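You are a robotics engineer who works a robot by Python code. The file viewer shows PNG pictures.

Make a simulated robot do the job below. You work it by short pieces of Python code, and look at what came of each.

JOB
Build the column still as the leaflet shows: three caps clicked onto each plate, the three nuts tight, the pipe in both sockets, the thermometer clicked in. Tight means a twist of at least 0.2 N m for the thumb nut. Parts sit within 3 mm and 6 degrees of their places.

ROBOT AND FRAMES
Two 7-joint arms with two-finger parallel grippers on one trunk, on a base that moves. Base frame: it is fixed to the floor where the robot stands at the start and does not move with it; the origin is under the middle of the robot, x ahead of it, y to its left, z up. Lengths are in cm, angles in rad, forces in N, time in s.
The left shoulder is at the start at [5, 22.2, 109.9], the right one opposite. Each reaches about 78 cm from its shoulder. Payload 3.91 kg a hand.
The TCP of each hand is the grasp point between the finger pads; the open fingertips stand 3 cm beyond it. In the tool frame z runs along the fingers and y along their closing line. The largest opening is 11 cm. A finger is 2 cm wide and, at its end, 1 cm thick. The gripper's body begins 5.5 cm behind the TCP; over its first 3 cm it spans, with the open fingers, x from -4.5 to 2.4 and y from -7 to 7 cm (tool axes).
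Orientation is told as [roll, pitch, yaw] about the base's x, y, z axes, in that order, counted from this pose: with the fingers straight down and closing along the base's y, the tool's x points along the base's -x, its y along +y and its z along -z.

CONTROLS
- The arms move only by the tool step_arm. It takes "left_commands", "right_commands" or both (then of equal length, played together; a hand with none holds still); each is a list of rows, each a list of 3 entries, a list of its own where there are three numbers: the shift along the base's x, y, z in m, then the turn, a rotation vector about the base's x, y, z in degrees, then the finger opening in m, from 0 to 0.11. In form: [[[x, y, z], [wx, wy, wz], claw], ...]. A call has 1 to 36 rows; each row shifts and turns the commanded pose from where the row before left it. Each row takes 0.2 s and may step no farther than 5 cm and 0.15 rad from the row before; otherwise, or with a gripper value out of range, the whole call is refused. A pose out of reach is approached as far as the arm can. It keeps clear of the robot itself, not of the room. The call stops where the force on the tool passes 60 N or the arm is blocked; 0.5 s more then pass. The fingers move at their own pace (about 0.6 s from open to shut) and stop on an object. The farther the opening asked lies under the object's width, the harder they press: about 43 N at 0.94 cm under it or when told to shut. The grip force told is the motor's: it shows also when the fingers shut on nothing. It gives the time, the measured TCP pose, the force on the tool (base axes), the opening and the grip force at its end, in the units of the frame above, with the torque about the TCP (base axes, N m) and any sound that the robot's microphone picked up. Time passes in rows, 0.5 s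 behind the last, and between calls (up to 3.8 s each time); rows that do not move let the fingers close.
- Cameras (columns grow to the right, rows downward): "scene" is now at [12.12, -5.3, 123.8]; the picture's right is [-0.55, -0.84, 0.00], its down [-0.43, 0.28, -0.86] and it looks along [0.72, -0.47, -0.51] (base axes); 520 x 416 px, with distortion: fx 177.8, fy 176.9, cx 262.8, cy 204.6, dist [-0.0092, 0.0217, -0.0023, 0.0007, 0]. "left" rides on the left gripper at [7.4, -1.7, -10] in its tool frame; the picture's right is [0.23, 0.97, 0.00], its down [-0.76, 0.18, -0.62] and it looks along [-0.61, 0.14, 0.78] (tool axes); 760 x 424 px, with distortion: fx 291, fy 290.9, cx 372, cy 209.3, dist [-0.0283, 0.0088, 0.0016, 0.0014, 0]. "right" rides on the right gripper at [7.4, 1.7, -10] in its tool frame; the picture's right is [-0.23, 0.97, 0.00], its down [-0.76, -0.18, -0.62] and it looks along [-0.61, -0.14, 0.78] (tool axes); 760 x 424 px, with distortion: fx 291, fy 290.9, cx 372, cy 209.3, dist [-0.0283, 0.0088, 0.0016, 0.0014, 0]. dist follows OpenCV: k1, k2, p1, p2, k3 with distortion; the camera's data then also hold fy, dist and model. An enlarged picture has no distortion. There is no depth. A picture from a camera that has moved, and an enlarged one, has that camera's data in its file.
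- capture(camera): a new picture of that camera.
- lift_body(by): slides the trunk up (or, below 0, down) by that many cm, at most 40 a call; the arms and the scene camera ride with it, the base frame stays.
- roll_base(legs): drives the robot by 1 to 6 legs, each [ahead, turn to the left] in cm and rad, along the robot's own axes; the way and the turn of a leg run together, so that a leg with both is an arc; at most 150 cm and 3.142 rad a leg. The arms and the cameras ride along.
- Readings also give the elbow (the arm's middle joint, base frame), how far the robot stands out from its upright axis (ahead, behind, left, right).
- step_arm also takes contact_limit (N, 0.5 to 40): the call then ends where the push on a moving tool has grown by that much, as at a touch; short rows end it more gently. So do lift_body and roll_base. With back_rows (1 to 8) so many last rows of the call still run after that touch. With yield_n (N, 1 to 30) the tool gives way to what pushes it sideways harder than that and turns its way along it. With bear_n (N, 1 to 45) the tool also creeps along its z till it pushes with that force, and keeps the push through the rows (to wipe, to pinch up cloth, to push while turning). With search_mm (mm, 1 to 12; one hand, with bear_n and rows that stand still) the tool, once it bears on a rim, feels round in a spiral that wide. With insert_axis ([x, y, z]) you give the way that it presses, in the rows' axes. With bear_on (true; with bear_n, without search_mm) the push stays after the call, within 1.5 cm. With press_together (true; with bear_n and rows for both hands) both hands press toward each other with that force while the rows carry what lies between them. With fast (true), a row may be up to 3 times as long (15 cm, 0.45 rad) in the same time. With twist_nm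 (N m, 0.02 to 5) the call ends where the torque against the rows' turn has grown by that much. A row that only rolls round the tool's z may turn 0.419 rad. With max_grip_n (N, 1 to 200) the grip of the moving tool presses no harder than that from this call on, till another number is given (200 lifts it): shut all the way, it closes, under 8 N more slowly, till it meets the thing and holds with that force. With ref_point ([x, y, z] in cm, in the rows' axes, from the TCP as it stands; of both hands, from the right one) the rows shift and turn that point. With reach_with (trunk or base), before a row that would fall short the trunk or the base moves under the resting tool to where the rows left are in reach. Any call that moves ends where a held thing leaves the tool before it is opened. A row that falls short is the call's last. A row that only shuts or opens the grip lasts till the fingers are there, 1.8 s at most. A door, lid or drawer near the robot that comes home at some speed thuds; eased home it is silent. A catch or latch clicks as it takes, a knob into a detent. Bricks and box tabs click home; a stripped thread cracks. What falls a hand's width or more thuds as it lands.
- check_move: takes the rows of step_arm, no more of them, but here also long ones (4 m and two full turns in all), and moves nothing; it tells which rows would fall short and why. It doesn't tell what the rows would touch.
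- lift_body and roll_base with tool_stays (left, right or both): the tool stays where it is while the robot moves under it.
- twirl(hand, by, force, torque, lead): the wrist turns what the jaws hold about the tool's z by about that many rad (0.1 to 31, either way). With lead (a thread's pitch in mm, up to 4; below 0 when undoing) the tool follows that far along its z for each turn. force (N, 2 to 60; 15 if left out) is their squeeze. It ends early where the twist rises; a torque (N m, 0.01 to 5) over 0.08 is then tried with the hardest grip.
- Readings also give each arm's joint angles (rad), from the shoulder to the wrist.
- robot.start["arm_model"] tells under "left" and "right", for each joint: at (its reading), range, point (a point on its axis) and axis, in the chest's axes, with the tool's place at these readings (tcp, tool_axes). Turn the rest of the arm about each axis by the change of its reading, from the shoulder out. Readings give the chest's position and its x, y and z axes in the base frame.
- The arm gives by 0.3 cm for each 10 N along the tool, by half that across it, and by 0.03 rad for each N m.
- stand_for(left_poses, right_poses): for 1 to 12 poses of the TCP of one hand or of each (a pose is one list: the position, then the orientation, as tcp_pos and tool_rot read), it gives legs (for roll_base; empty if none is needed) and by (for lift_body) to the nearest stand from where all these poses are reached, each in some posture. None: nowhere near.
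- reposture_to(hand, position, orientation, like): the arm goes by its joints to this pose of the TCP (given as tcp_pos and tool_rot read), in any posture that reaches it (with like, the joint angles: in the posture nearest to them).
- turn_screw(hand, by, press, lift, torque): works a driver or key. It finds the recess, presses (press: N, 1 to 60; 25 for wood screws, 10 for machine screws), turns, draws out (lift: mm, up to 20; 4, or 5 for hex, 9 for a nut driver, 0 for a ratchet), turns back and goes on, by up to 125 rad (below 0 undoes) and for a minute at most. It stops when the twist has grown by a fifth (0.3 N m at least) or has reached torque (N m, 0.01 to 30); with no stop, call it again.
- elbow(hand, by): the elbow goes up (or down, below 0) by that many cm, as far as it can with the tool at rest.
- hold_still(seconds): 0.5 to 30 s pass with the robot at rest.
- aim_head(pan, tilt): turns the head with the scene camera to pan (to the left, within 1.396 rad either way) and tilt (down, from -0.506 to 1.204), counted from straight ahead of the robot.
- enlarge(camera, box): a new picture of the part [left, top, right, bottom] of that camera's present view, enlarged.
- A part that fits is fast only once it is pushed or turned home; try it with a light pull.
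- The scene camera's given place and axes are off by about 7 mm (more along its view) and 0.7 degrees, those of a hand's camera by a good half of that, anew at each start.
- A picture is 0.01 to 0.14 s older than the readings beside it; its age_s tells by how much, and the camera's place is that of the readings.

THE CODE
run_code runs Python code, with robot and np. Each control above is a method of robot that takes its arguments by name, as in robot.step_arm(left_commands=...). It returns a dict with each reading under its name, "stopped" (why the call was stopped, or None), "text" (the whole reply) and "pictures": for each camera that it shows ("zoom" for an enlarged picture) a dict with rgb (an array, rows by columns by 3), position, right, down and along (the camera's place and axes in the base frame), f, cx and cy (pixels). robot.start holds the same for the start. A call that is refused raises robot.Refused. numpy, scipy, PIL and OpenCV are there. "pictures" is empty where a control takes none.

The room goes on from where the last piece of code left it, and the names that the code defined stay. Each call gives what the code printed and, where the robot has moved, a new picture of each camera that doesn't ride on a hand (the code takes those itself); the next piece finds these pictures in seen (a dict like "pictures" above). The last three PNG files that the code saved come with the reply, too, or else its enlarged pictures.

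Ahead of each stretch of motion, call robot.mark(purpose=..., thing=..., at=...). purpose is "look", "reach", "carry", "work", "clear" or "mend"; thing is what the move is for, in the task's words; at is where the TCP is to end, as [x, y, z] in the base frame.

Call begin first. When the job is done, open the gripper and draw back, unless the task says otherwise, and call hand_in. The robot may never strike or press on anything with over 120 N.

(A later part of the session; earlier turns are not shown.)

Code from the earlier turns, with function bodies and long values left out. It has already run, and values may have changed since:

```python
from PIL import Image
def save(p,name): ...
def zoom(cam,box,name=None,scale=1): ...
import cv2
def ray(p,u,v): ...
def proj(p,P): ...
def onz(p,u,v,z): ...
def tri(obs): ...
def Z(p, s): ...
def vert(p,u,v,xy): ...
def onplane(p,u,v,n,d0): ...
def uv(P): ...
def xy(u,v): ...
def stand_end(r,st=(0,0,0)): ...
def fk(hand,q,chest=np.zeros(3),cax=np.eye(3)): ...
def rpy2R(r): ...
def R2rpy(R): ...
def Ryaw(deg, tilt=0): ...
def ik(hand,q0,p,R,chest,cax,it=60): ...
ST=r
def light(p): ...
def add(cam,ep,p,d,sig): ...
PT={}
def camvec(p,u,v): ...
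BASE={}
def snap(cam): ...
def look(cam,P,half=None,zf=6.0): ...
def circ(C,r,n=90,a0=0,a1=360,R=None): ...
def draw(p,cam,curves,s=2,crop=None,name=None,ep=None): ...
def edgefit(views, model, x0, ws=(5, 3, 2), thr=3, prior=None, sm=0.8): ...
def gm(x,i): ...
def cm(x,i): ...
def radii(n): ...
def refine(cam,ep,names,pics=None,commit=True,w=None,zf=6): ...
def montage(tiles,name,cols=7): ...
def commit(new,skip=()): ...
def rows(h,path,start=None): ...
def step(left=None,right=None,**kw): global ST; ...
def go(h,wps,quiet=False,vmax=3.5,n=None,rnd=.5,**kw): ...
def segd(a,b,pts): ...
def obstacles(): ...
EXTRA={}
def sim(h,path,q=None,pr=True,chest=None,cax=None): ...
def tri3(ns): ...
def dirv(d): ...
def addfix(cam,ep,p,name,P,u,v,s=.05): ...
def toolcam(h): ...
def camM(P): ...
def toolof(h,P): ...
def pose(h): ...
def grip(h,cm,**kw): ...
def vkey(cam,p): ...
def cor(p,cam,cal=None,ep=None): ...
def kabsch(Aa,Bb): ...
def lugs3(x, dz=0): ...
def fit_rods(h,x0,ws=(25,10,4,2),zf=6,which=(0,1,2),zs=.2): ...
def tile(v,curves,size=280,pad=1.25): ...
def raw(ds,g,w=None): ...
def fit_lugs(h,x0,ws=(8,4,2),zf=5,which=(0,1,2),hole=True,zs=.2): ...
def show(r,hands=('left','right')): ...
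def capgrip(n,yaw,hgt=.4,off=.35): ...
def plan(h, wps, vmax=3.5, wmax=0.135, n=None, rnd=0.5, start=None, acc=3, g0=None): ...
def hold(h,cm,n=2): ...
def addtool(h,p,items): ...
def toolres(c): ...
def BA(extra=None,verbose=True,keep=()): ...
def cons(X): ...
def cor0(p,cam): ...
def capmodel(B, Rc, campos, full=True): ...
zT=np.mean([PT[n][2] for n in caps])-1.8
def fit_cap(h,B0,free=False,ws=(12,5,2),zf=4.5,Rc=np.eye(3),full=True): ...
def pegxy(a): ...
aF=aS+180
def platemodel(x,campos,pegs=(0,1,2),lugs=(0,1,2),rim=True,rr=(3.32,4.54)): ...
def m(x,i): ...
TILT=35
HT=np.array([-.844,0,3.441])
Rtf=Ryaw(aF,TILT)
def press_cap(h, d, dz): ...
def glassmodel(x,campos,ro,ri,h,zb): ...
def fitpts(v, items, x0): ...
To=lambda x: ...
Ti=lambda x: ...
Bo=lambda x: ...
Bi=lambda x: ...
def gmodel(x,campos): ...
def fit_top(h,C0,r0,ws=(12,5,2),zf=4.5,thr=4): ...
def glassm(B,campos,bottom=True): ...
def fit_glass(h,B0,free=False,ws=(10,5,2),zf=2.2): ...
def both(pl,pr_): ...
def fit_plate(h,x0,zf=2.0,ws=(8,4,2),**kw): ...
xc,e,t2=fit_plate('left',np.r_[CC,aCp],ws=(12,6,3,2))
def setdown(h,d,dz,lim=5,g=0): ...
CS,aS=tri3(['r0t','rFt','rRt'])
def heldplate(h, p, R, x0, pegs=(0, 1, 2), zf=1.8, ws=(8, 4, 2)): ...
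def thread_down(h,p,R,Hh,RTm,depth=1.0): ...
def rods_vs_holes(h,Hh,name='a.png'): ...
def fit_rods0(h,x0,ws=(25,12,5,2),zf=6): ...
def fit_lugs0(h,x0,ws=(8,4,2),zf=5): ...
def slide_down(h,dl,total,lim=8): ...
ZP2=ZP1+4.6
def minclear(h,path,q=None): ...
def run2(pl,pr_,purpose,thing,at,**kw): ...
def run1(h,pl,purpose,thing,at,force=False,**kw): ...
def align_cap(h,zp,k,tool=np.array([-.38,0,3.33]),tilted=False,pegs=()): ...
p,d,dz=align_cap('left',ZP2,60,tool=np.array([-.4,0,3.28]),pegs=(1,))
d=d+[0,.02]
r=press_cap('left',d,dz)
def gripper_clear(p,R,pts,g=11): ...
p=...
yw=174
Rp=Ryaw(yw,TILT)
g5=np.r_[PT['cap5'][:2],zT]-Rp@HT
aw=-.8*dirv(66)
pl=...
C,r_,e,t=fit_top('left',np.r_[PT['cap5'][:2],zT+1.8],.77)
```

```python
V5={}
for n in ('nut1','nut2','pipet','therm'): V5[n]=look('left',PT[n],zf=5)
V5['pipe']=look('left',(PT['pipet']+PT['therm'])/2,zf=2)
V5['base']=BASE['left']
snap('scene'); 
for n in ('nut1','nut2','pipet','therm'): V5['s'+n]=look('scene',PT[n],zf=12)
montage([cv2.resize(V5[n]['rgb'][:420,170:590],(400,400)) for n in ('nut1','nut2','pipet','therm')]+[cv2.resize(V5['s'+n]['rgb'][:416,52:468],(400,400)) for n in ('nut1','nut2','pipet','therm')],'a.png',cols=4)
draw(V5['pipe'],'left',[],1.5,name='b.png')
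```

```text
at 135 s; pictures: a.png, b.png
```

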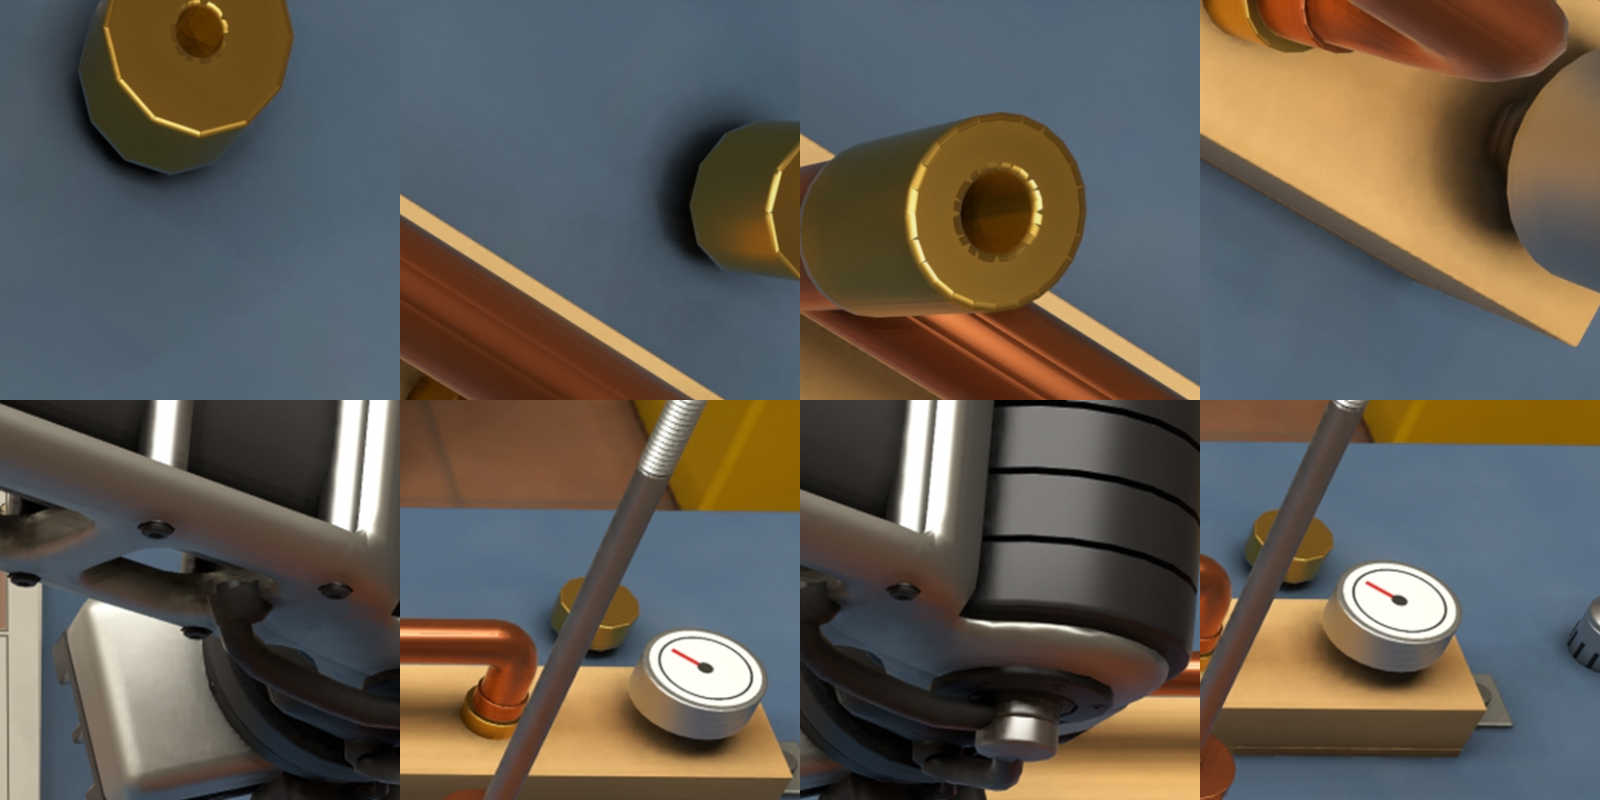

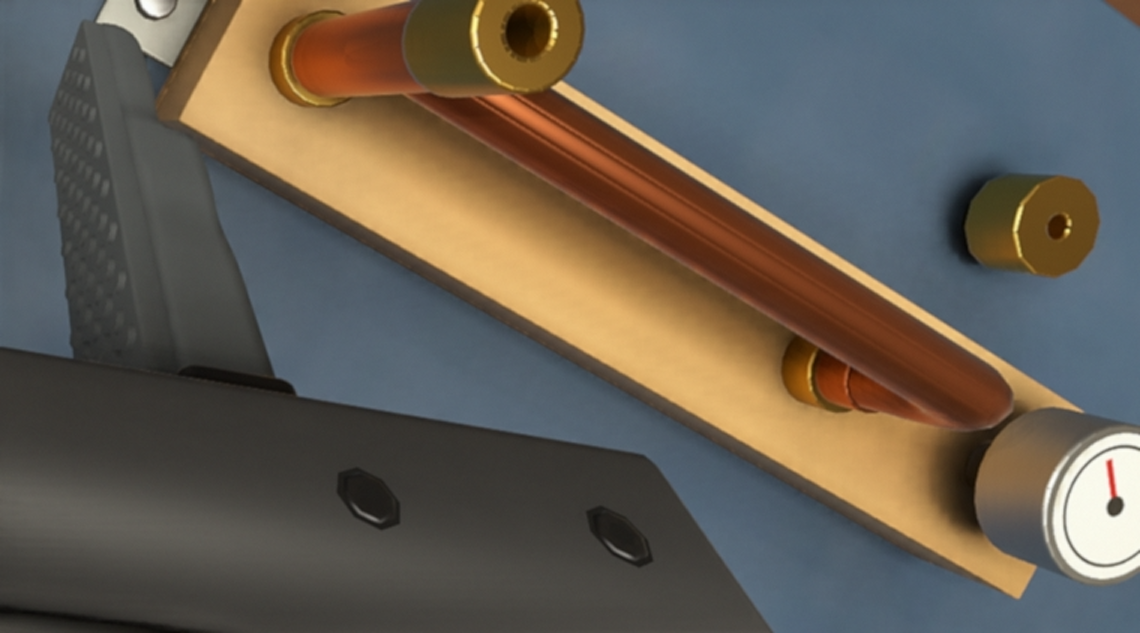

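```python
add('left',1,Z(V5['pipe'],1.5),dict(nut2=(1059,226),therm=(1115,506),pipet=(531,30)),.0009)
add('left',1,V5['nut1'],dict(nut1=(380,32)),.0009)
add('scene',1,V5['stherm'],dict(therm=(52+200*1.04,200*1.04)),.0009)
g5=C-[0,0,1.8]-Rp@HT; seatF=np.r_[CS[:2]+1.9*dirv(aF)[:2],ZP2+.42]-Rtf@HT
pl=plan('left',[(g5+[0,0,2.2]-.1*dirv(66),Rp,3.1),(g5,None,3.0)],vmax=1.0)+[(g5,Rp,0)]*4+plan('left',[(g5+[0,0,3],None,None,2),(g5+[-2,-.3,8],),([76,-24,92],Ryaw(165,TILT)),([64,-21,95],Ryaw(155,TILT)),(seatF+7*dirv(aF)+[0,0,4],Rtf),(seatF+[0,0,2.6],None,None,2)],start=(g5,Rp),g0=0)
print(minclear('left',pl),robot.check_move(left_commands=rows('left',pl))['text'])
```

```text
left 35 {('leaf', 'fing'): (1.1, 7), ('rods', 'body'): (1.7, 34)} q [ 2.033 -0.256 -1.771  1.893 -1.815  1.371  2.028] elbow [ 69.003 -12.142 122.652]
False every row is in reach
at 135 s; pictures: scene
```

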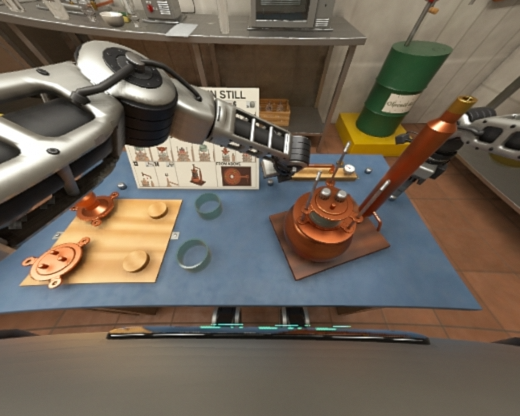

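```python
run1('left',pl,'carry','cap',seatF,force=True)
p,d,dz=align_cap('left',ZP2,180,tool=HT,tilted=True)
```

```text
left 35 {('leaf', 'fing'): (1.1, 7), ('rods', 'body'): (1.7, 34)} q [ 2.033 -0.256 -1.771  1.893 -1.815  1.371  2.028] elbow [ 69.003 -12.142 122.652]
every row is in reach
left tcp [81.21, -34.42, 84.74] rot [  0.11  35.29 172.75] F [0.7, 0.1, 0.1] T [-0.01, -0.01, -0.03] gap 0.0 gf 30.1 
   q [1.693, -0.033, -2.056, 1.478, -2.025, 1.271, 1.967] elbow [75.5, -7.59, 113.01]
['time_s: 139.8', 'stopped in row 19 (left hand): the held thing left the tool; the commanded pose is now the measured one'] chest z 110.42
numpy/_core/fromnumeric.py:3860: RuntimeWarning: Mean of empty slice.
  return _methods._mean(a, axis=axis, dtype=dtype,
numpy/_core/_methods.py:144: RuntimeWarning: invalid value encountered in scalar divide
  ret = ret.dtype.type(ret / rcount)
plate [ 61.605 -38.7    89.566 -34.385] nan cap in tool [-1.142 -0.918  3.229] 0.06 d [-22.147  -4.024] dz -8.421201001585718
at 140 s; pictures: scene, a.png
```

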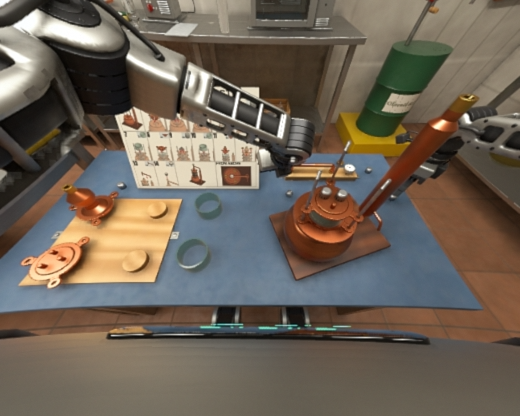

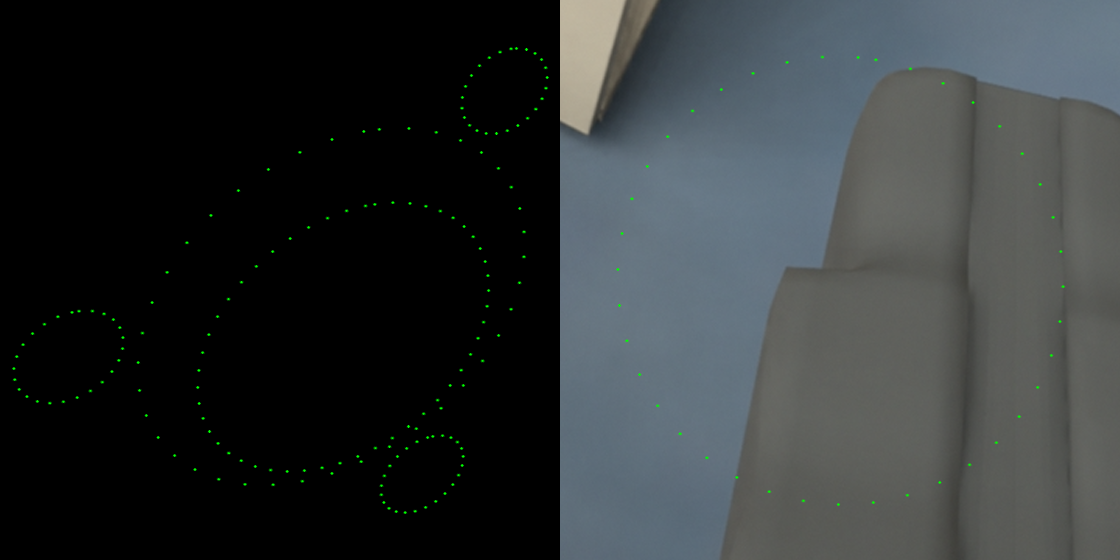

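```python
snap('scene'); snap('left'); snap('right')
Pc=onz(cor(BASE['scene'],'scene'),288.5,193,zT+1); print(Pc,uv(Pc))
vq=look('scene',Pc,zf=14); draw(vq,'scene',[],1.5,name='a.png')
draw(look('scene',Pc,zf=4),'scene',[],1.5,name='b.png'); save(BASE['left'],'c.png')
```

```text
[ 78.344 -39.555  73.057] [41.842 32.648]
at 140 s; pictures: a.png, b.png, c.png
```

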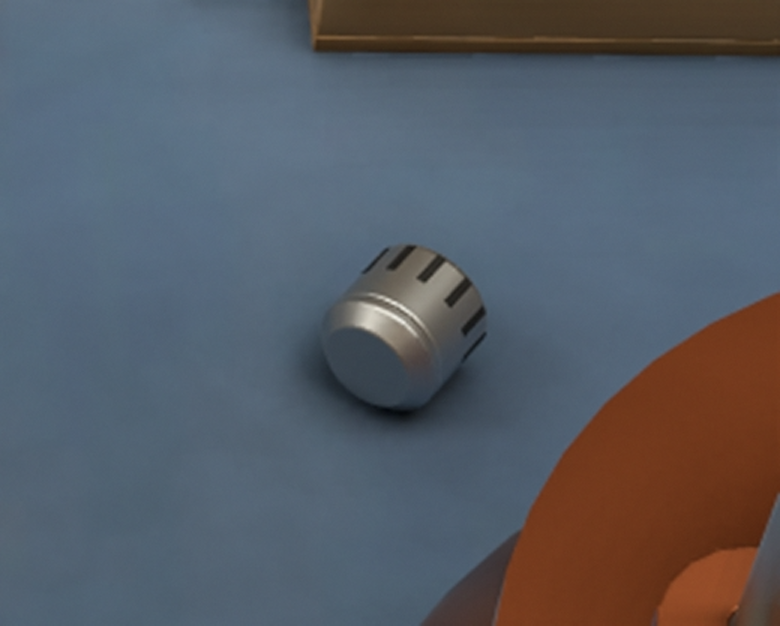

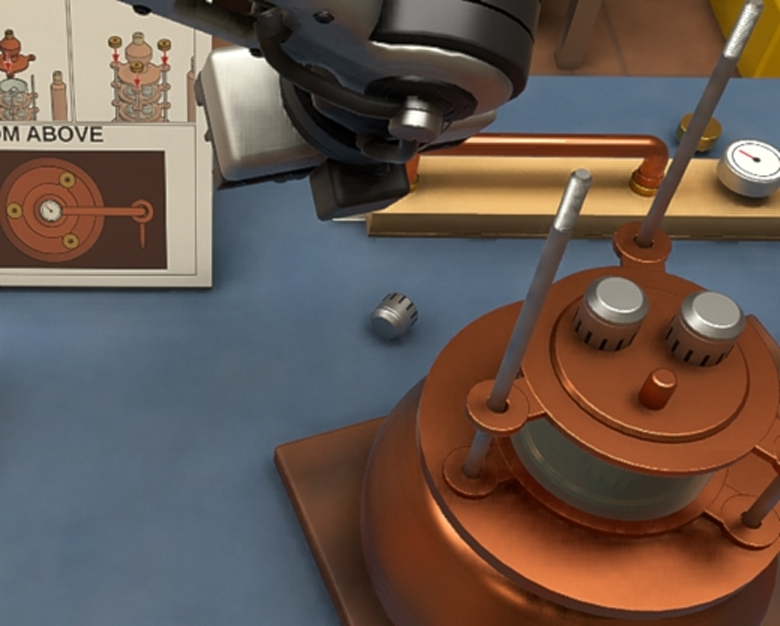

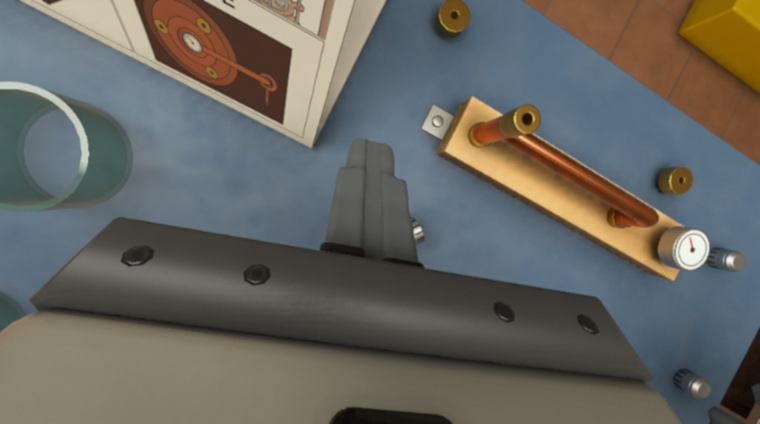

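```python
vq_=cor(vq,'scene')
def lying(x):
    up=dirv(x[2]); Q=np.stack([np.array([0,0,1.]),np.cross(up,[0,0,1.]),up],1); M=np.array([x[0],x[1],zT+1.09]); return M-.9*up,Q
def lm(x,i,cp=None):
    B,Q=lying(x); cp=vq_['position'] if cp is None else cp; d=Q.T@(cp-B); a=np.degrees(np.arctan2(d[1],d[0])); up=Q[:,2]
    return [circ(B+up*1.8,.78,60,R=Q),circ(B+up*1.45,1.095,24,a-60,a+60,R=Q),circ(B,1.095,30,a-75,a+75,R=Q)]
Zq=Z(vq_,1.5); T=onz(Zq,366,366,zT+1.09); print(T)
best=None
for a0 in (105,115,125,135):
    x,e,n=edgefit([vq_],lm,np.r_[(T-.9*dirv(a0))[:2],a0],ws=(6,3,2),thr=2); print(x,e)
    if best is None or e<best[1]: best=(x,e)
xL=best[0]; Image.fromarray(tile(vq_,lm(xL,0),500)).save('a.png')
```

```text
[ 77.435 -38.621  73.147]
[ 77.854 -39.424 119.592] 0.82
[ 77.869 -39.417 120.314] 0.82
[ 77.861 -39.42  120.636] 0.87
[ 77.907 -39.388 123.196] 0.68
at 140 s; pictures: a.png
```

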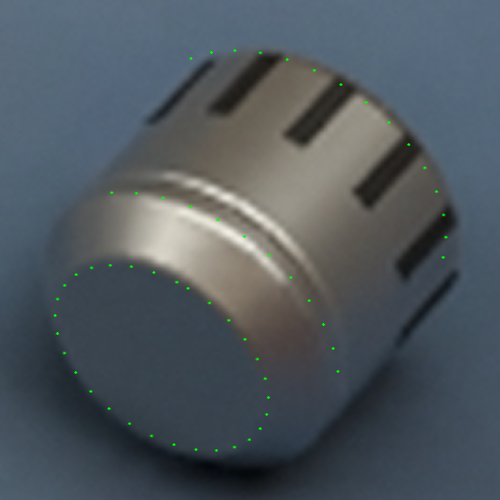

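```python
v=look('scene',[CS[0],CS[1],80],zf=3.5)
draw(v,'scene',[circ(np.r_[CS[:2],z],rr,60) for z,rr in ((79,8.9),(84.55,7.9))]+[np.linspace(PT['leafBR'],PT['leafTR'],30)],1.6,name='a.png')
def zwp(y0,y1,n): return list(np.linspace(y0,y1,n+1)[1:])
Mc=np.array([xL[0],xL[1],zT+1.09]); yawL=120.5-180
RL=Ryaw(yawL); HL=np.array([-1.2,0,2.35])   # cap's bottom centre in the tool frame
gLy=Mc-.9*dirv(120.5)-RL@HL; print(gLy)
pl=plan('left',[([79,-31,86],Ryaw(130,15),2),([78,-30,86],Ryaw(60),3.4),([78,-31,86],Ryaw(-10),3.6),([78,-34,84.5],Ryaw(-50),3.6),(gLy+[0,0,4],RL,3.6)],wmax=.147,acc=2)
q1=sim('left',pl+[(gLy,RL,.036)]); print(len(pl),robot.check_move(left_commands=rows('left',pl))['text'])
Rs=Ryaw(156,65); low=np.array([-1.2,0,3.45]); sp=np.array([81.2,-24.2,zT+.08])-Rs@low; print(sp)
pl2=plan('left',[(gLy+[0,0,5],),([78,-32,85],Ryaw(-45)),([78,-29,86],Ryaw(30)),([78,-27,85],Ryaw(110,20)),(sp+[0,0,4],Ryaw(150,58)),(sp+[0,0,1.2],Rs)],start=(gLy,RL),g0=0,wmax=.147,acc=2)
sim('left',pl2+[(sp,Rs,0)],q=q1); print(len(pl2))
print(robot.check_move(left_commands=rows('left',pl[3::4]+[(gLy,RL,0)]+pl2[1::2]+[(sp,Rs,0)]))['text'])
```

```text
[ 77.755 -39.13   75.497]
left rows 33 ikerr 0.0001 qend [ 1.357 -0.245 -1.893  0.715 -1.505  1.238 -2.787] elbow [ 70.987 -12.644 103.772] 
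  qmin [ 1.357 -0.245 -2.056  0.715 -2.022  1.041 -2.787] qmax [ 1.738  0.236 -1.843  1.614 -1.406  1.323  1.931] 
  close: {('rods', 'fore'): (3.6, 0), ('rods', 'wrist'): (3.6, 0), ('pot', 'cam'): (2.3, 32), ('pot', 'body'): (0.9, 32)}
32 every row is in reach
[ 78.807 -23.135  74.683]
left rows 34 ikerr 0.1234 qend [ 1.516 -0.031 -2.546  1.854 -2.842  1.523  2.661] elbow [ 75.579  -6.983 107.163] 
  qmin [ 1.376 -0.234 -2.546  0.742 -2.842  0.906 -2.774] qmax [ 1.764  0.541 -1.848  2.064 -1.436  1.529  2.661] 
  close: {('pot', 'cam'): (2.7, 0), ('pot', 'body'): (1.2, 0)}
33
left hand would fall short: row 24, 25, 26 (row 24: joint 3, 5 at its end (1 is at the shoulder); short by 0.5 cm and 0.052 rad; another posture of the arm reaches the last pose; with reach_with the robot looks for a place from which the rows are in reach)
at 140 s; pictures: scene, a.png
```

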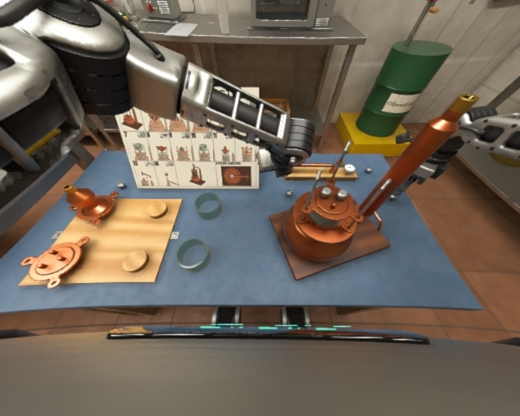

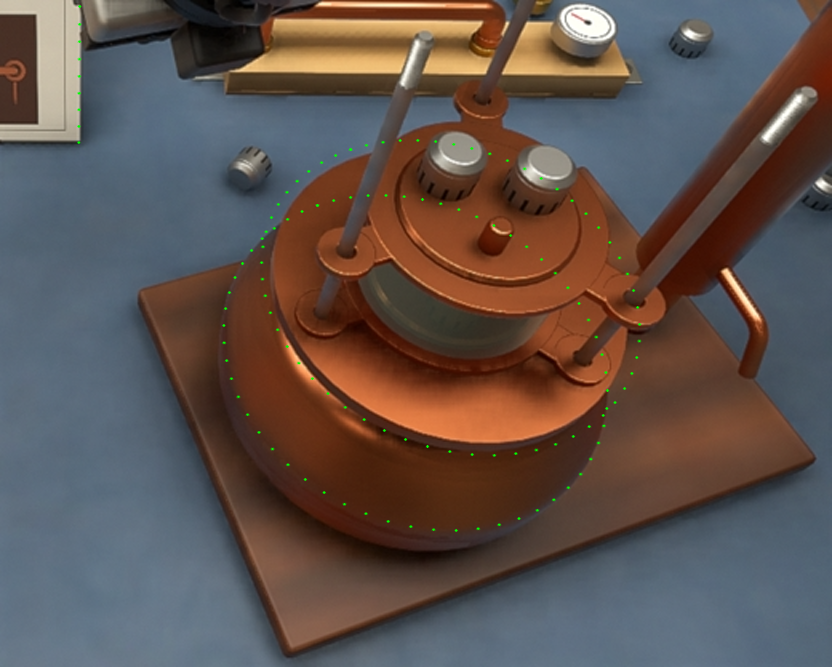

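```python
EXTRA['pot']=(np.vstack([circ(np.r_[CS[:2],z],rr,50) for z,rr in ((76,8.7),(78,9.15),(80,9.0),(82,8.2),(84.5,7.6))]+[circ(np.r_[CS[:2],ZP2],7.1,40)]),0)
for n in ('g1','g2'): EXTRA[n]=(np.vstack([circ(PT[n]+[0,0,z],4,30) for z in (2,4.2)]),0)
CD=np.array([PT['Dtop'][0],PT['Dtop'][1],0]); EXTRA['dome']=(np.vstack([circ(CD+[0,0,z],rr,24) for z,rr in ((74.7,7.1),(79.5,3.3),(83.9,1.1))]),0)
CB,aBp=tri3(['B0','B1','B2']); EXTRA['plateB']=(np.vstack([circ(CB,7.1,30),circ(CB+[0,0,1.5],2.4,12)]),0)
EXTRA['board']=(np.vstack([np.linspace(PT['boardNL'],PT['boardFL'],20),np.linspace(PT['boardFL'],PT['boardFL']+PT['boardNR']-PT['boardNL'],20)]),0)
ch=np.array(ST['chest position']); cax=ST['chest axes']
for name,P,th in [('t1',[81.2,-24.2,zT],65),('t1',[81.2,-24.2,zT],60),('t2',[80,-26,zT],62),('pedC',[xc[0],xc[1],73.95],72),('pedC',[xc[0],xc[1],73.95],66),('t3',[86,-22,zT],64)]:
    for yw in (135,150,165,180,195):
        Rs=Ryaw(yw,th); sp=np.array(P)+[0,0,.08]-Rs@low
        pl2=plan('left',[(gLy+[0,0,5],),([78,-32,85],Ryaw(-45)),([78,-29,86],Ryaw(30)),((sp+[78,-29,95])/2,Ryaw(110,20)),(sp+[0,0,4],Ryaw(yw-6,th-7)),(sp,Rs)],start=(gLy,RL),g0=0,wmax=.3,acc=1,vmax=6)
        q=q1
        for p_,R_,g_ in pl2: q,e=ik('left',q,p_,R_,ch,cax)
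        print(name,th,yw,round(e,3),q)
```

```text
t1 65 135 0.63 [ 0.019  0.453 -0.716  1.999 -2.842  0.737  0.685]
t1 65 150 0.227 [ 1.557 -0.029 -2.546  1.897 -2.842  1.465  2.694]
t1 65 165 0.0 [ 1.436 -0.01  -2.501  1.782 -2.842  1.618  2.584]
t1 65 180 0.0 [ 1.229  0.045 -2.204  1.623 -2.842  1.809  2.403]
t1 65 195 0.0 [ 1.145 -0.043 -2.072  1.409 -2.737  1.925  2.405]
t1 60 135 0.632 [ 0.455  0.676 -1.212  2.026 -2.842  0.933  1.159]
t1 60 150 0.166 [ 1.587  0.028 -2.546  1.915 -2.842  1.368  2.621]
t1 60 165 0.0 [ 1.432  0.079 -2.408  1.812 -2.842  1.556  2.476]
t1 60 180 0.0 [ 1.214  0.11  -2.111  1.661 -2.842  1.767  2.321]
t1 60 195 0.0 [ 1.194 -0.014 -2.062  1.459 -2.651  1.868  2.413]
t2 62 135 0.545 [ 1.536  0.195 -2.546  1.995 -2.842  1.281  2.435]
t2 62 150 0.142 [ 1.562 -0.049 -2.546  1.877 -2.842  1.42   2.638]
t2 62 165 0.0 [ 1.392  0.017 -2.386  1.763 -2.842  1.61   2.468]
t2 62 180 0.0 [ 1.192  0.029 -2.119  1.597 -2.842  1.803  2.331]
t2 62 195 0.0 [ 1.176 -0.101 -2.08   1.378 -2.643  1.89   2.42 ]
pedC 72 135 1.608 [ 0.921  1.547 -2.014  2.389 -2.842  0.787  2.181]
pedC 72 150 1.376 [ 0.21   1.457 -1.28   2.431 -2.842  1.03   1.976]
pedC 72 165 1.23 [ 0.789  1.311 -1.877  2.437 -2.842  1.423  1.987]
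pedC 72 180 0.365 [ 1.52   0.58  -2.546  2.116 -2.842  1.759  2.799]
pedC 72 195 0.1 [ 1.438  0.537 -2.546  2.001 -2.842  1.862  2.798]
pedC 66 135 1.421 [ 1.216  1.522 -2.226  2.288 -2.842  0.648  2.164]
pedC 66 150 1.154 [ 0.232  1.444 -1.211  2.339 -2.842  0.891  1.924]
pedC 66 165 1.034 [ 0.569  1.324 -1.553  2.373 -2.842  1.262  1.91 ]
pedC 66 180 0.341 [ 1.558  0.697 -2.546  2.158 -2.842  1.635  2.676]
pedC 66 195 0.074 [ 1.494  0.606 -2.546  2.053 -2.842  1.757  2.736]
t3 64 135 0.002 [-0.111  0.057 -0.193  1.844 -2.842  0.629 -0.289]
t3 64 150 0.309 [ 1.588  0.121 -2.546  1.867 -2.842  1.32   2.659]
t3 64 165 0.039 [ 1.511  0.075 -2.546  1.767 -2.842  1.467  2.607]
t3 64 180 0.0 [ 1.298  0.15  -2.237  1.625 -2.842  1.671  2.392]
t3 64 195 0.0 [ 1.172  0.082 -2.041  1.424 -2.784  1.822  2.341]
at 140 s; pictures: none, as the robot has not moved
```

```python
SP=np.array([81.5,-22.5,zT]); ywS=176; Rs=Ryaw(ywS,63); sp=SP+[0,0,.08]-Rs@low
def tip_path(start): return plan('left',[(start[0]+[0,0,5],),([78,-32,85],Ryaw(-45)),([78,-29,86],Ryaw(30)),([78.5,-26,85],Ryaw(115,15)),(sp+[0,0,6],Ryaw(160,45)),(sp+[0,0,1.5],Rs)],start=start,g0=0,wmax=.148,acc=1.5)
pl2=tip_path((gLy,RL)); sim('left',pl2+[(sp,Rs,0.021)],q=q1); print(len(pl2))
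print(robot.check_move(left_commands=rows('left',pl[3::4]+[(gLy,RL,0)]+pl2[1::2]+[(sp,Rs,0)]))['text'])
sim('left',pl+[(gLy,RL,.036)])
```

```text
left rows 35 ikerr 0.0001 qend [ 1.3    0.106 -2.276  1.738 -2.842  1.743  2.44 ] elbow [ 75.9    -3.107 101.213] 
  qmin [ 1.3   -0.231 -2.276  0.751 -2.842  0.976 -2.77 ] qmax [ 1.702  0.467 -1.848  2.045 -1.436  1.769  2.44 ] 
  close: {('pot', 'cam'): (2.6, 0), ('pot', 'body'): (1.5, 0), ('g2', 'fing'): (3.0, 34), ('board', 'body'): (2.3, 34)}
34
every row is in reach
left rows 33 ikerr 0.0001 qend [ 1.357 -0.245 -1.893  0.715 -1.505  1.238 -2.787] elbow [ 70.987 -12.644 103.772] 
  qmin [ 1.357 -0.245 -2.056  0.715 -2.022  1.041 -2.787] qmax [ 1.738  0.236 -1.843  1.614 -1.406  1.323  1.931] 
  close: {('rods', 'fore'): (3.6, 0), ('rods', 'wrist'): (3.6, 0), ('pot', 'cam'): (2.3, 32), ('pot', 'body'): (1.2, 32), ('pot', 'fing'): (3.6, 32), ('pot', 'bump'): (3.8, 0), ('board', 'fing'): (3.2, 32)}
at 140 s; pictures: scene
```

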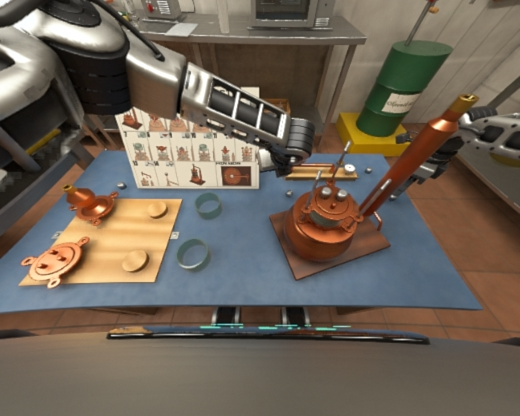

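```python
r=run1('left',pl,'mend','cap',gLy)
p,R=pose('left'); v=cor0(look('left',Mc,zf=5),'left')
x,e,n=edgefit([v],lambda x,i:lm(x,i,v['position']),xL,ws=(14,8,4,2),thr=2); print(x,e)
montage([tile(v,lm(x,0,v['position']),500)],'a.png',cols=1); save(BASE['left'],'b.png')
```

```text
left 32 {('pot', 'cam'): (2.4, 31), ('pot', 'body'): (2.2, 31)} q [ 1.444 -0.202 -1.861  0.824 -1.481  1.293 -2.737] elbow [ 72.24  -11.869 106.23 ]
every row is in reach
left tcp [77.69, -38.97, 79.6] rot [  0.29   0.11 -59.3 ] F [-0.5, -0.4, 0.1] T [-0.02, 0.01, -0.01] gap 3.64 gf 0.0 
   q [1.447, -0.201, -1.845, 0.834, -1.496, 1.309, -2.723] elbow [72.44, -11.74, 106.03]
['time_s: 147.2'] chest z 110.07
[ 77.808 -39.369 118.673] 0.24
at 147 s; pictures: scene, a.png, b.png
```

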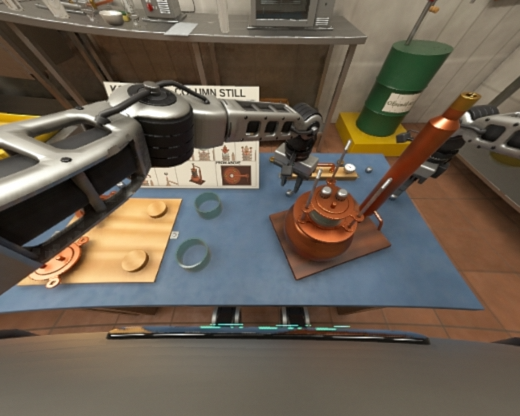

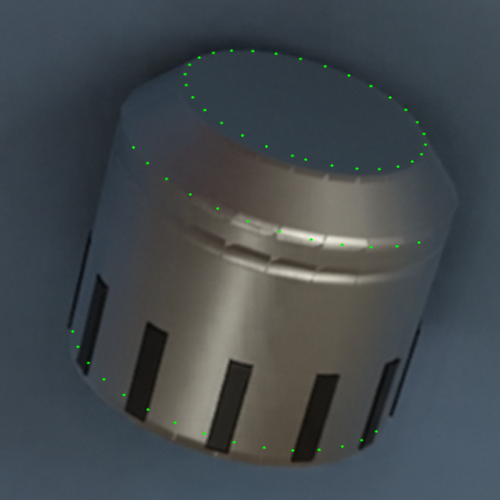

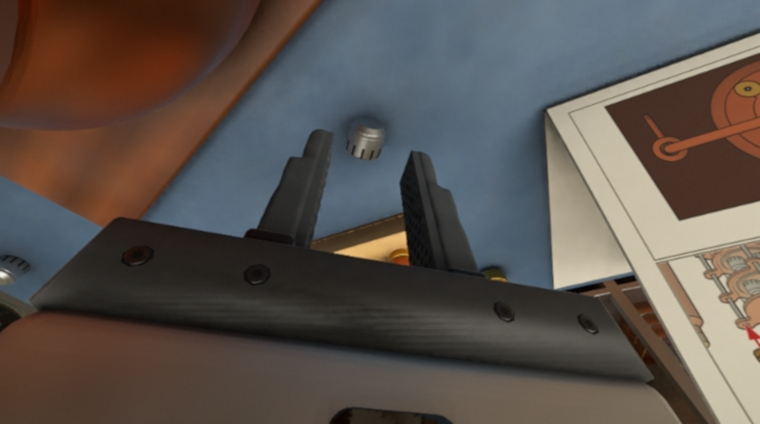

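```python
ax=119.3; RL=Ryaw(ax-180); Mc=np.array([x[0],x[1],zT+1.09]); gLy=Mc-.9*dirv(ax)-RL@HL
go('left',[(gLy+[0,0,1.5],RL,3.4),(gLy,None,3.2)],vmax=1.2,quiet=True)
grip('left',0)
p,R=pose('left'); v=cor0(look('left',Mc,zf=5),'left')
x2,e,n=edgefit([v],lambda x,i:lm(x,i,v['position']),x,ws=(14,8,4,2),thr=2); print(x2,e,(lying(x2)[0]-p)@R)
Image.fromarray(v['rgb']).save('a.png')
```

```text
left tcp [77.74, -39.25, 75.41] rot [ -0.34  -0.17 -60.79] F [-0.6, 0.6, -0.6] T [0.03, 0.03, -0.02] gap 2.04 gf 42.7 
   q [1.358, -0.239, -1.871, 0.728, -1.522, 1.248, -2.801] elbow [71.26, -12.72, 103.39]
['time_s: 149.5', 'left_mean force: [-0.04, 0.33, -0.22]', 'right_mean force: [0.25, -0.12, 0.06]'] chest z 110.07
[ 77.708 -39.42  118.564] 0.54 [-1.182 -0.022  2.331]
at 150 s; pictures: scene, a.png
```

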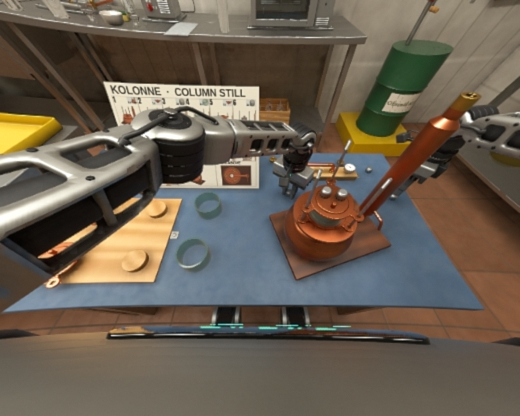

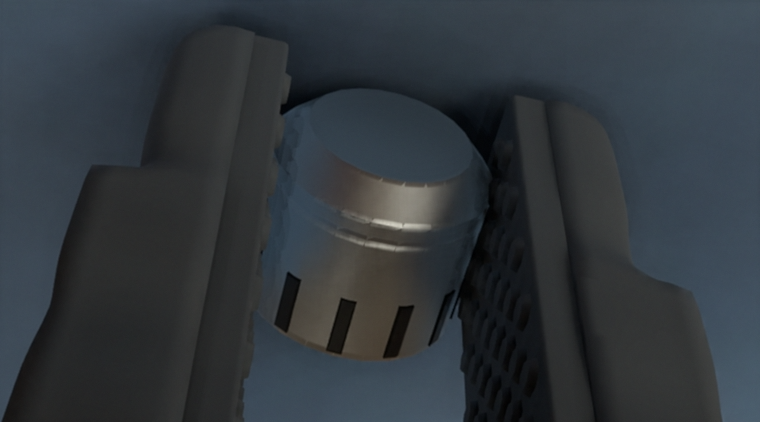

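```python
low=np.array([-1.25,0,3.43]); sp=SP+[0,0,.05]-Rs@low
pl2=tip_path(pose('left'))
r=run1('left',pl2,'mend','cap',sp)
snap('scene'); draw(look('scene',SP+[-6,0,4],zf=3),'scene',[],1.6,name='a.png'); save(snap('left'),'b.png'); print(pose('left')[0]-sp)
```

```text
left 34 {('pot', 'cam'): (2.7, 0), ('pot', 'body'): (1.3, 0)} q [ 1.32   0.134 -2.231  1.795 -2.842  1.779  2.403] elbow [ 76.526  -2.433 101.513]
every row is in reach
Traceback (most recent call last):
  File "code85", line 4, in <module>
    r=run1('left',pl2,'mend','cap',sp)
  File "code70", line 17, in run1
    ok=minclear(h,pl); rw=rows(h,pl); t=robot.check_move(**{h+'_commands':rw})['text']; print(t); assert (ok or force) and 'every row' in t
                                                                                                         ^^^^^^^^^^^^^^^^^^^^^^^^^^^^^^^^^^
AssertionError
at 150 s; pictures: scene
```

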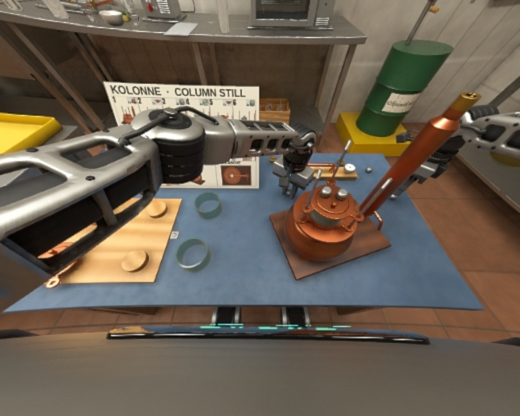

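```python
r=run1('left',pl2,'mend','cap',sp,force=True)
snap('scene'); draw(look('scene',SP+[-6,0,4],zf=3),'scene',[],1.6,name='a.png'); save(snap('left'),'b.png'); print(pose('left')[0]-sp)
```

```text
left 34 {('pot', 'cam'): (2.7, 0), ('pot', 'body'): (1.3, 0)} q [ 1.32   0.134 -2.231  1.795 -2.842  1.779  2.403] elbow [ 76.526  -2.433 101.513]
every row is in reach
left tcp [79.36, -22.51, 76.37] rot [ -0.34  62.97 175.38] F [0.3, -0.2, -0.5] T [0.0, 0.03, -0.01] gap 2.04 gf 42.6 
   q [1.307, 0.141, -2.22, 1.782, -2.862, 1.77, 2.381] elbow [76.5, -1.9, 101.17]
['time_s: 156.7'] chest z 110.24
[0.141 0.011 1.49 ]
at 157 s; pictures: scene, a.png, b.png
```

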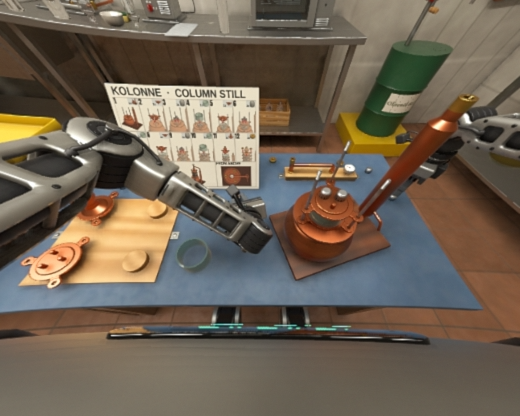

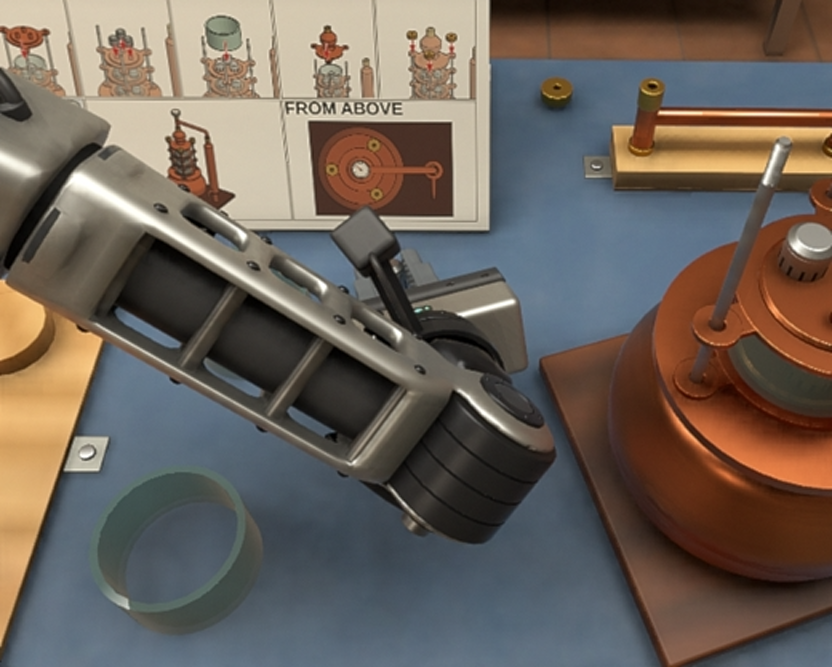

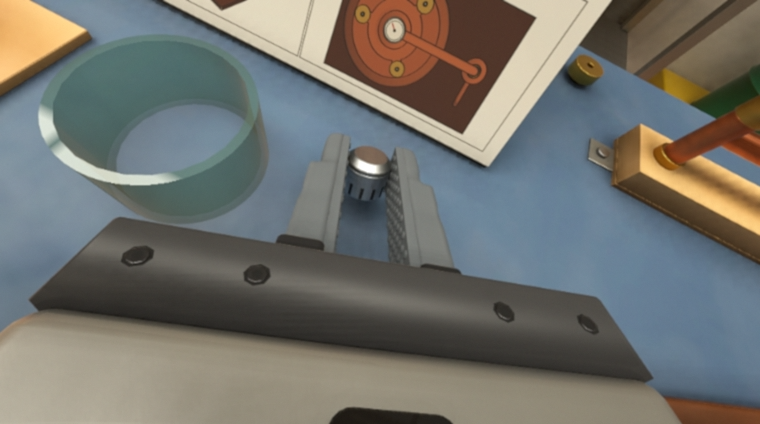

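```python
r=step(left=raw([(0,0,-.4)]*2+[(0,0,-.2)]*2+[(0,0,-.1)]*7,0),contact_limit=2.5); show(r,['left'])
print(pose('left')[0]-sp)
```

```text
left tcp [79.16, -22.47, 74.81] rot [ -0.46  62.91 175.21] F [-0.3, -0.2, 0.1] T [-0.03, -0.01, 0.0] gap 2.04 gf 42.8 
   q [1.278, 0.124, -2.244, 1.733, -2.873, 1.745, 2.402] elbow [76.14, -2.39, 100.67]
['time_s: 159.3', "stopped in row 10 (left hand): the force on the tool changed by as much as was asked; the commanded pose now lies on the row's line, as far along as the tool got"] chest z 110.47
[ 0.212 -0.077 -0.187]
at 159 s; pictures: scene
```

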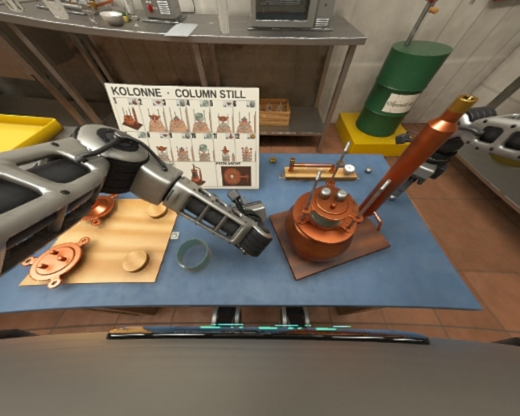

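```python
HT=np.array([-.68,0,3.35]); Rp=Ryaw(170,TILT)
Bn=SP+1.0*dirv(ywS)+[.15,0,0]; g5=Bn-Rp@HT
pl=hold('left',3.7,4)+plan('left',[(g5+[0,0,1.8],Rp,3.7)],g0=3.7)
r=run1('left',pl,'mend','cap',g5)
p,R=pose('left'); C,r_,e,t=fit_top('left',Bn+[0,0,1.85],.77,ws=(40,20,8,3)); print(C,r_,e,Bn)
montage([tile(*t,500,2.2)],'a.png',cols=1); save(BASE['left'],'b.png')
```

```text
left 11 {('g2', 'fing'): (2.0, 10), ('board', 'body'): (2.1, 0)} q [ 1.479  0.328 -2.103  1.884 -2.45   1.335  2.11 ] elbow [ 78.734   2.641 106.828]
every row is in reach
left tcp [79.27, -22.29, 76.98] rot [  0.17  35.01 170.  ] F [0.0, 0.3, -0.8] T [0.0, 0.01, -0.01] gap 3.61 gf 0.1 
   q [1.468, 0.34, -2.075, 1.894, -2.452, 1.356, 2.091] elbow [78.88, 2.98, 106.2]
['time_s: 162.0'] chest z 110.09
[ 80.538 -22.369  73.907] 0.7719095550682152 0.26 [ 80.652 -22.43   72.057]
at 162 s; pictures: scene, a.png, b.png
```

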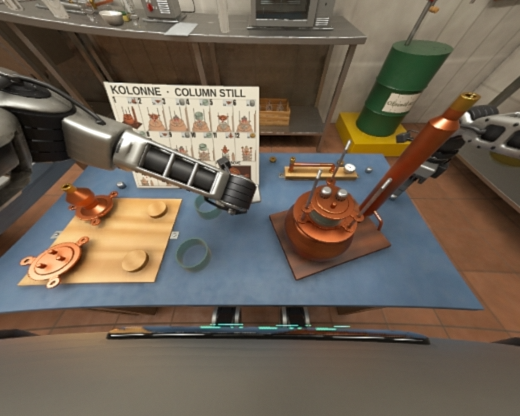

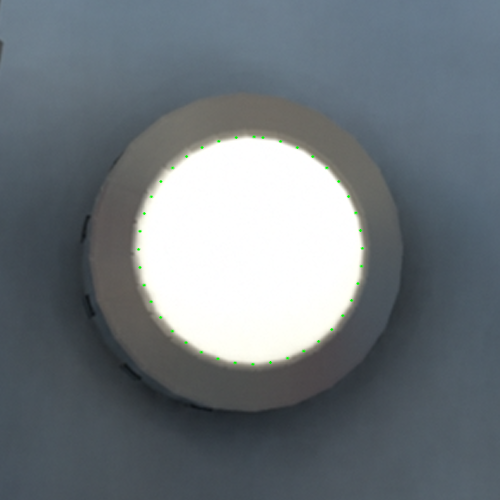

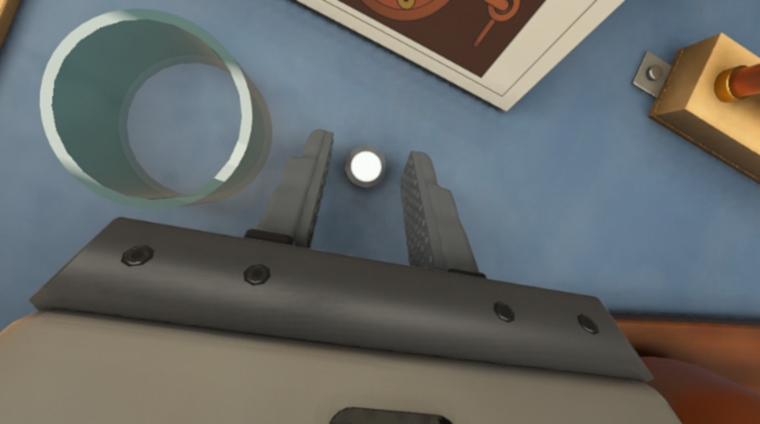

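```python
g5=np.r_[C[:2],zT]-Rp@HT; dd=g5-p; print(dd)
rw=raw([(dd[0]/2,dd[1]/2,-.4),(dd[0]/2,dd[1]/2,-.45),(0,0,dd[2]+.85+.45),(0,0,-.2)]+[(0,0,-.1)]*7+[(0,0,.1)],3.2)
r=step(left=rw,contact_limit=2.5,back_rows=1); show(r,['left'])
print(pose('left')[0]-g5)
grip('left',0,max_grip_n=32)
p,R=pose('left'); C2,r_,e,t=fit_top('left',C,.77); print((C2-[0,0,1.85]-p)@R,r_,e)
draw(look('left',C,zf=5),'left',[],1.2,name='a.png')
```

```text
[-0.015 -0.023 -1.828]
left tcp [79.27, -22.16, 75.04] rot [  0.06  35.01 170.  ] F [0.0, 0.6, 0.7] T [-0.02, -0.06, 0.02] gap 3.25 gf 0.0 
   q [1.421, 0.328, -2.091, 1.852, -2.496, 1.335, 2.103] elbow [78.54, 2.66, 104.74]
['time_s: 165.0', "stopped in row 12 (left hand): the force on the tool changed by as much as was asked; the commanded pose now lies on the row's line, as far along as the tool got"] chest z 110.09
[ 0.137  0.103 -0.279]
left tcp [79.34, -22.2, 75.03] rot [  0.06  35.01 170.  ] F [0.4, 0.2, 0.6] T [0.02, 0.03, 0.02] gap 2.06 gf 26.0 
   q [1.421, 0.328, -2.091, 1.848, -2.494, 1.333, 2.1] elbow [78.54, 2.66, 104.74]
['time_s: 166.3', 'left_mean force: [-0.31, 0.17, -0.04]', 'right_mean force: [-0.09, 0.01, 0.15]'] chest z 110.1
[-0.518 -0.01   3.251] 0.7739596598333685 0.19
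at 166 s; pictures: scene, a.png
```

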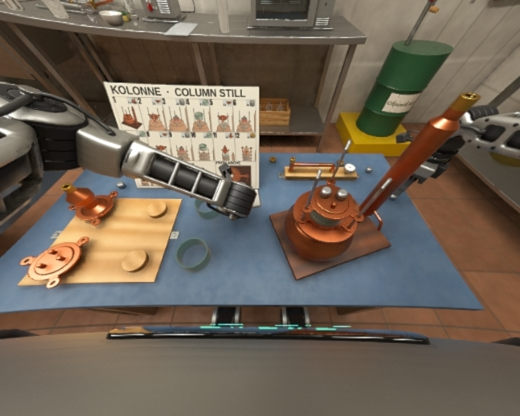

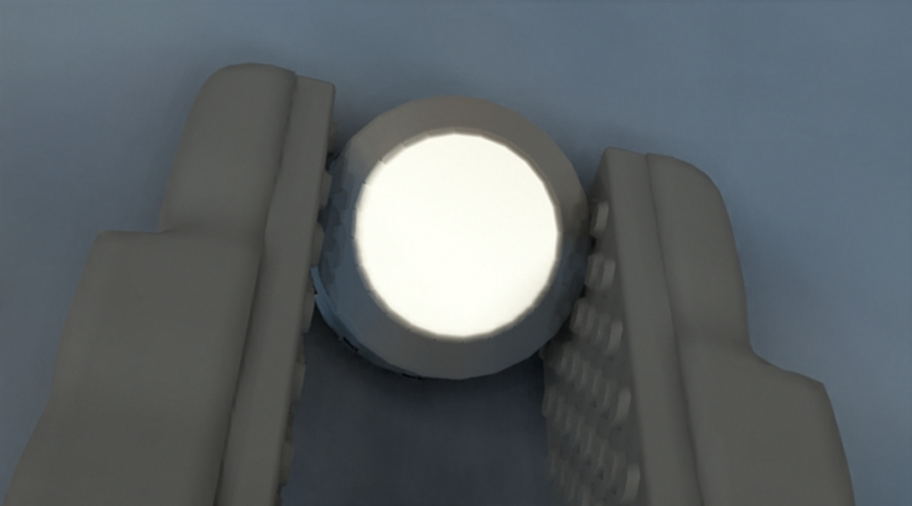

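```python
HT=np.array([-.54,0,3.25]); seatF=np.r_[CS[:2]+1.9*dirv(aF)[:2],ZP2+.42]-Rtf@HT
pl=plan('left',[(p+[0,0,3],None,None,1.5),(p+[-1,0,8],),([64,-21,94.5],Ryaw(155,TILT)),(seatF+7*dirv(aF)+[0,0,4],Rtf),(seatF+[0,0,2.6],None,None,2)],vmax=3)
r=run1('left',pl,'carry','cap',seatF); assert r['stopped'] is None
p,d,dz=align_cap('left',ZP2,180,tool=HT,tilted=True)
```

```text
left 22 {('rods', 'body'): (1.6, 21)} q [ 1.77  -0.227 -1.638  1.896 -1.992  1.625  1.948] elbow [ 71.756 -12.393 115.627]
every row is in reach
left tcp [58.91, -37.03, 95.49] rot [  0.34  35.12 146.16] F [-0.1, -0.1, 0.1] T [0.0, 0.03, 0.02] gap 2.06 gf 25.4 
   q [1.799, -0.23, -1.658, 1.887, -1.974, 1.59, 1.962] elbow [71.49, -12.39, 116.87]
['time_s: 171.2'] chest z 110.16
plate [ 61.482 -38.622  89.503 -34.208] 0.27 cap in tool [-0.531 -0.039  3.256] 0.23 d [-0.17   0.176] dz 2.697960822818499
at 171 s; pictures: scene, a.png
```

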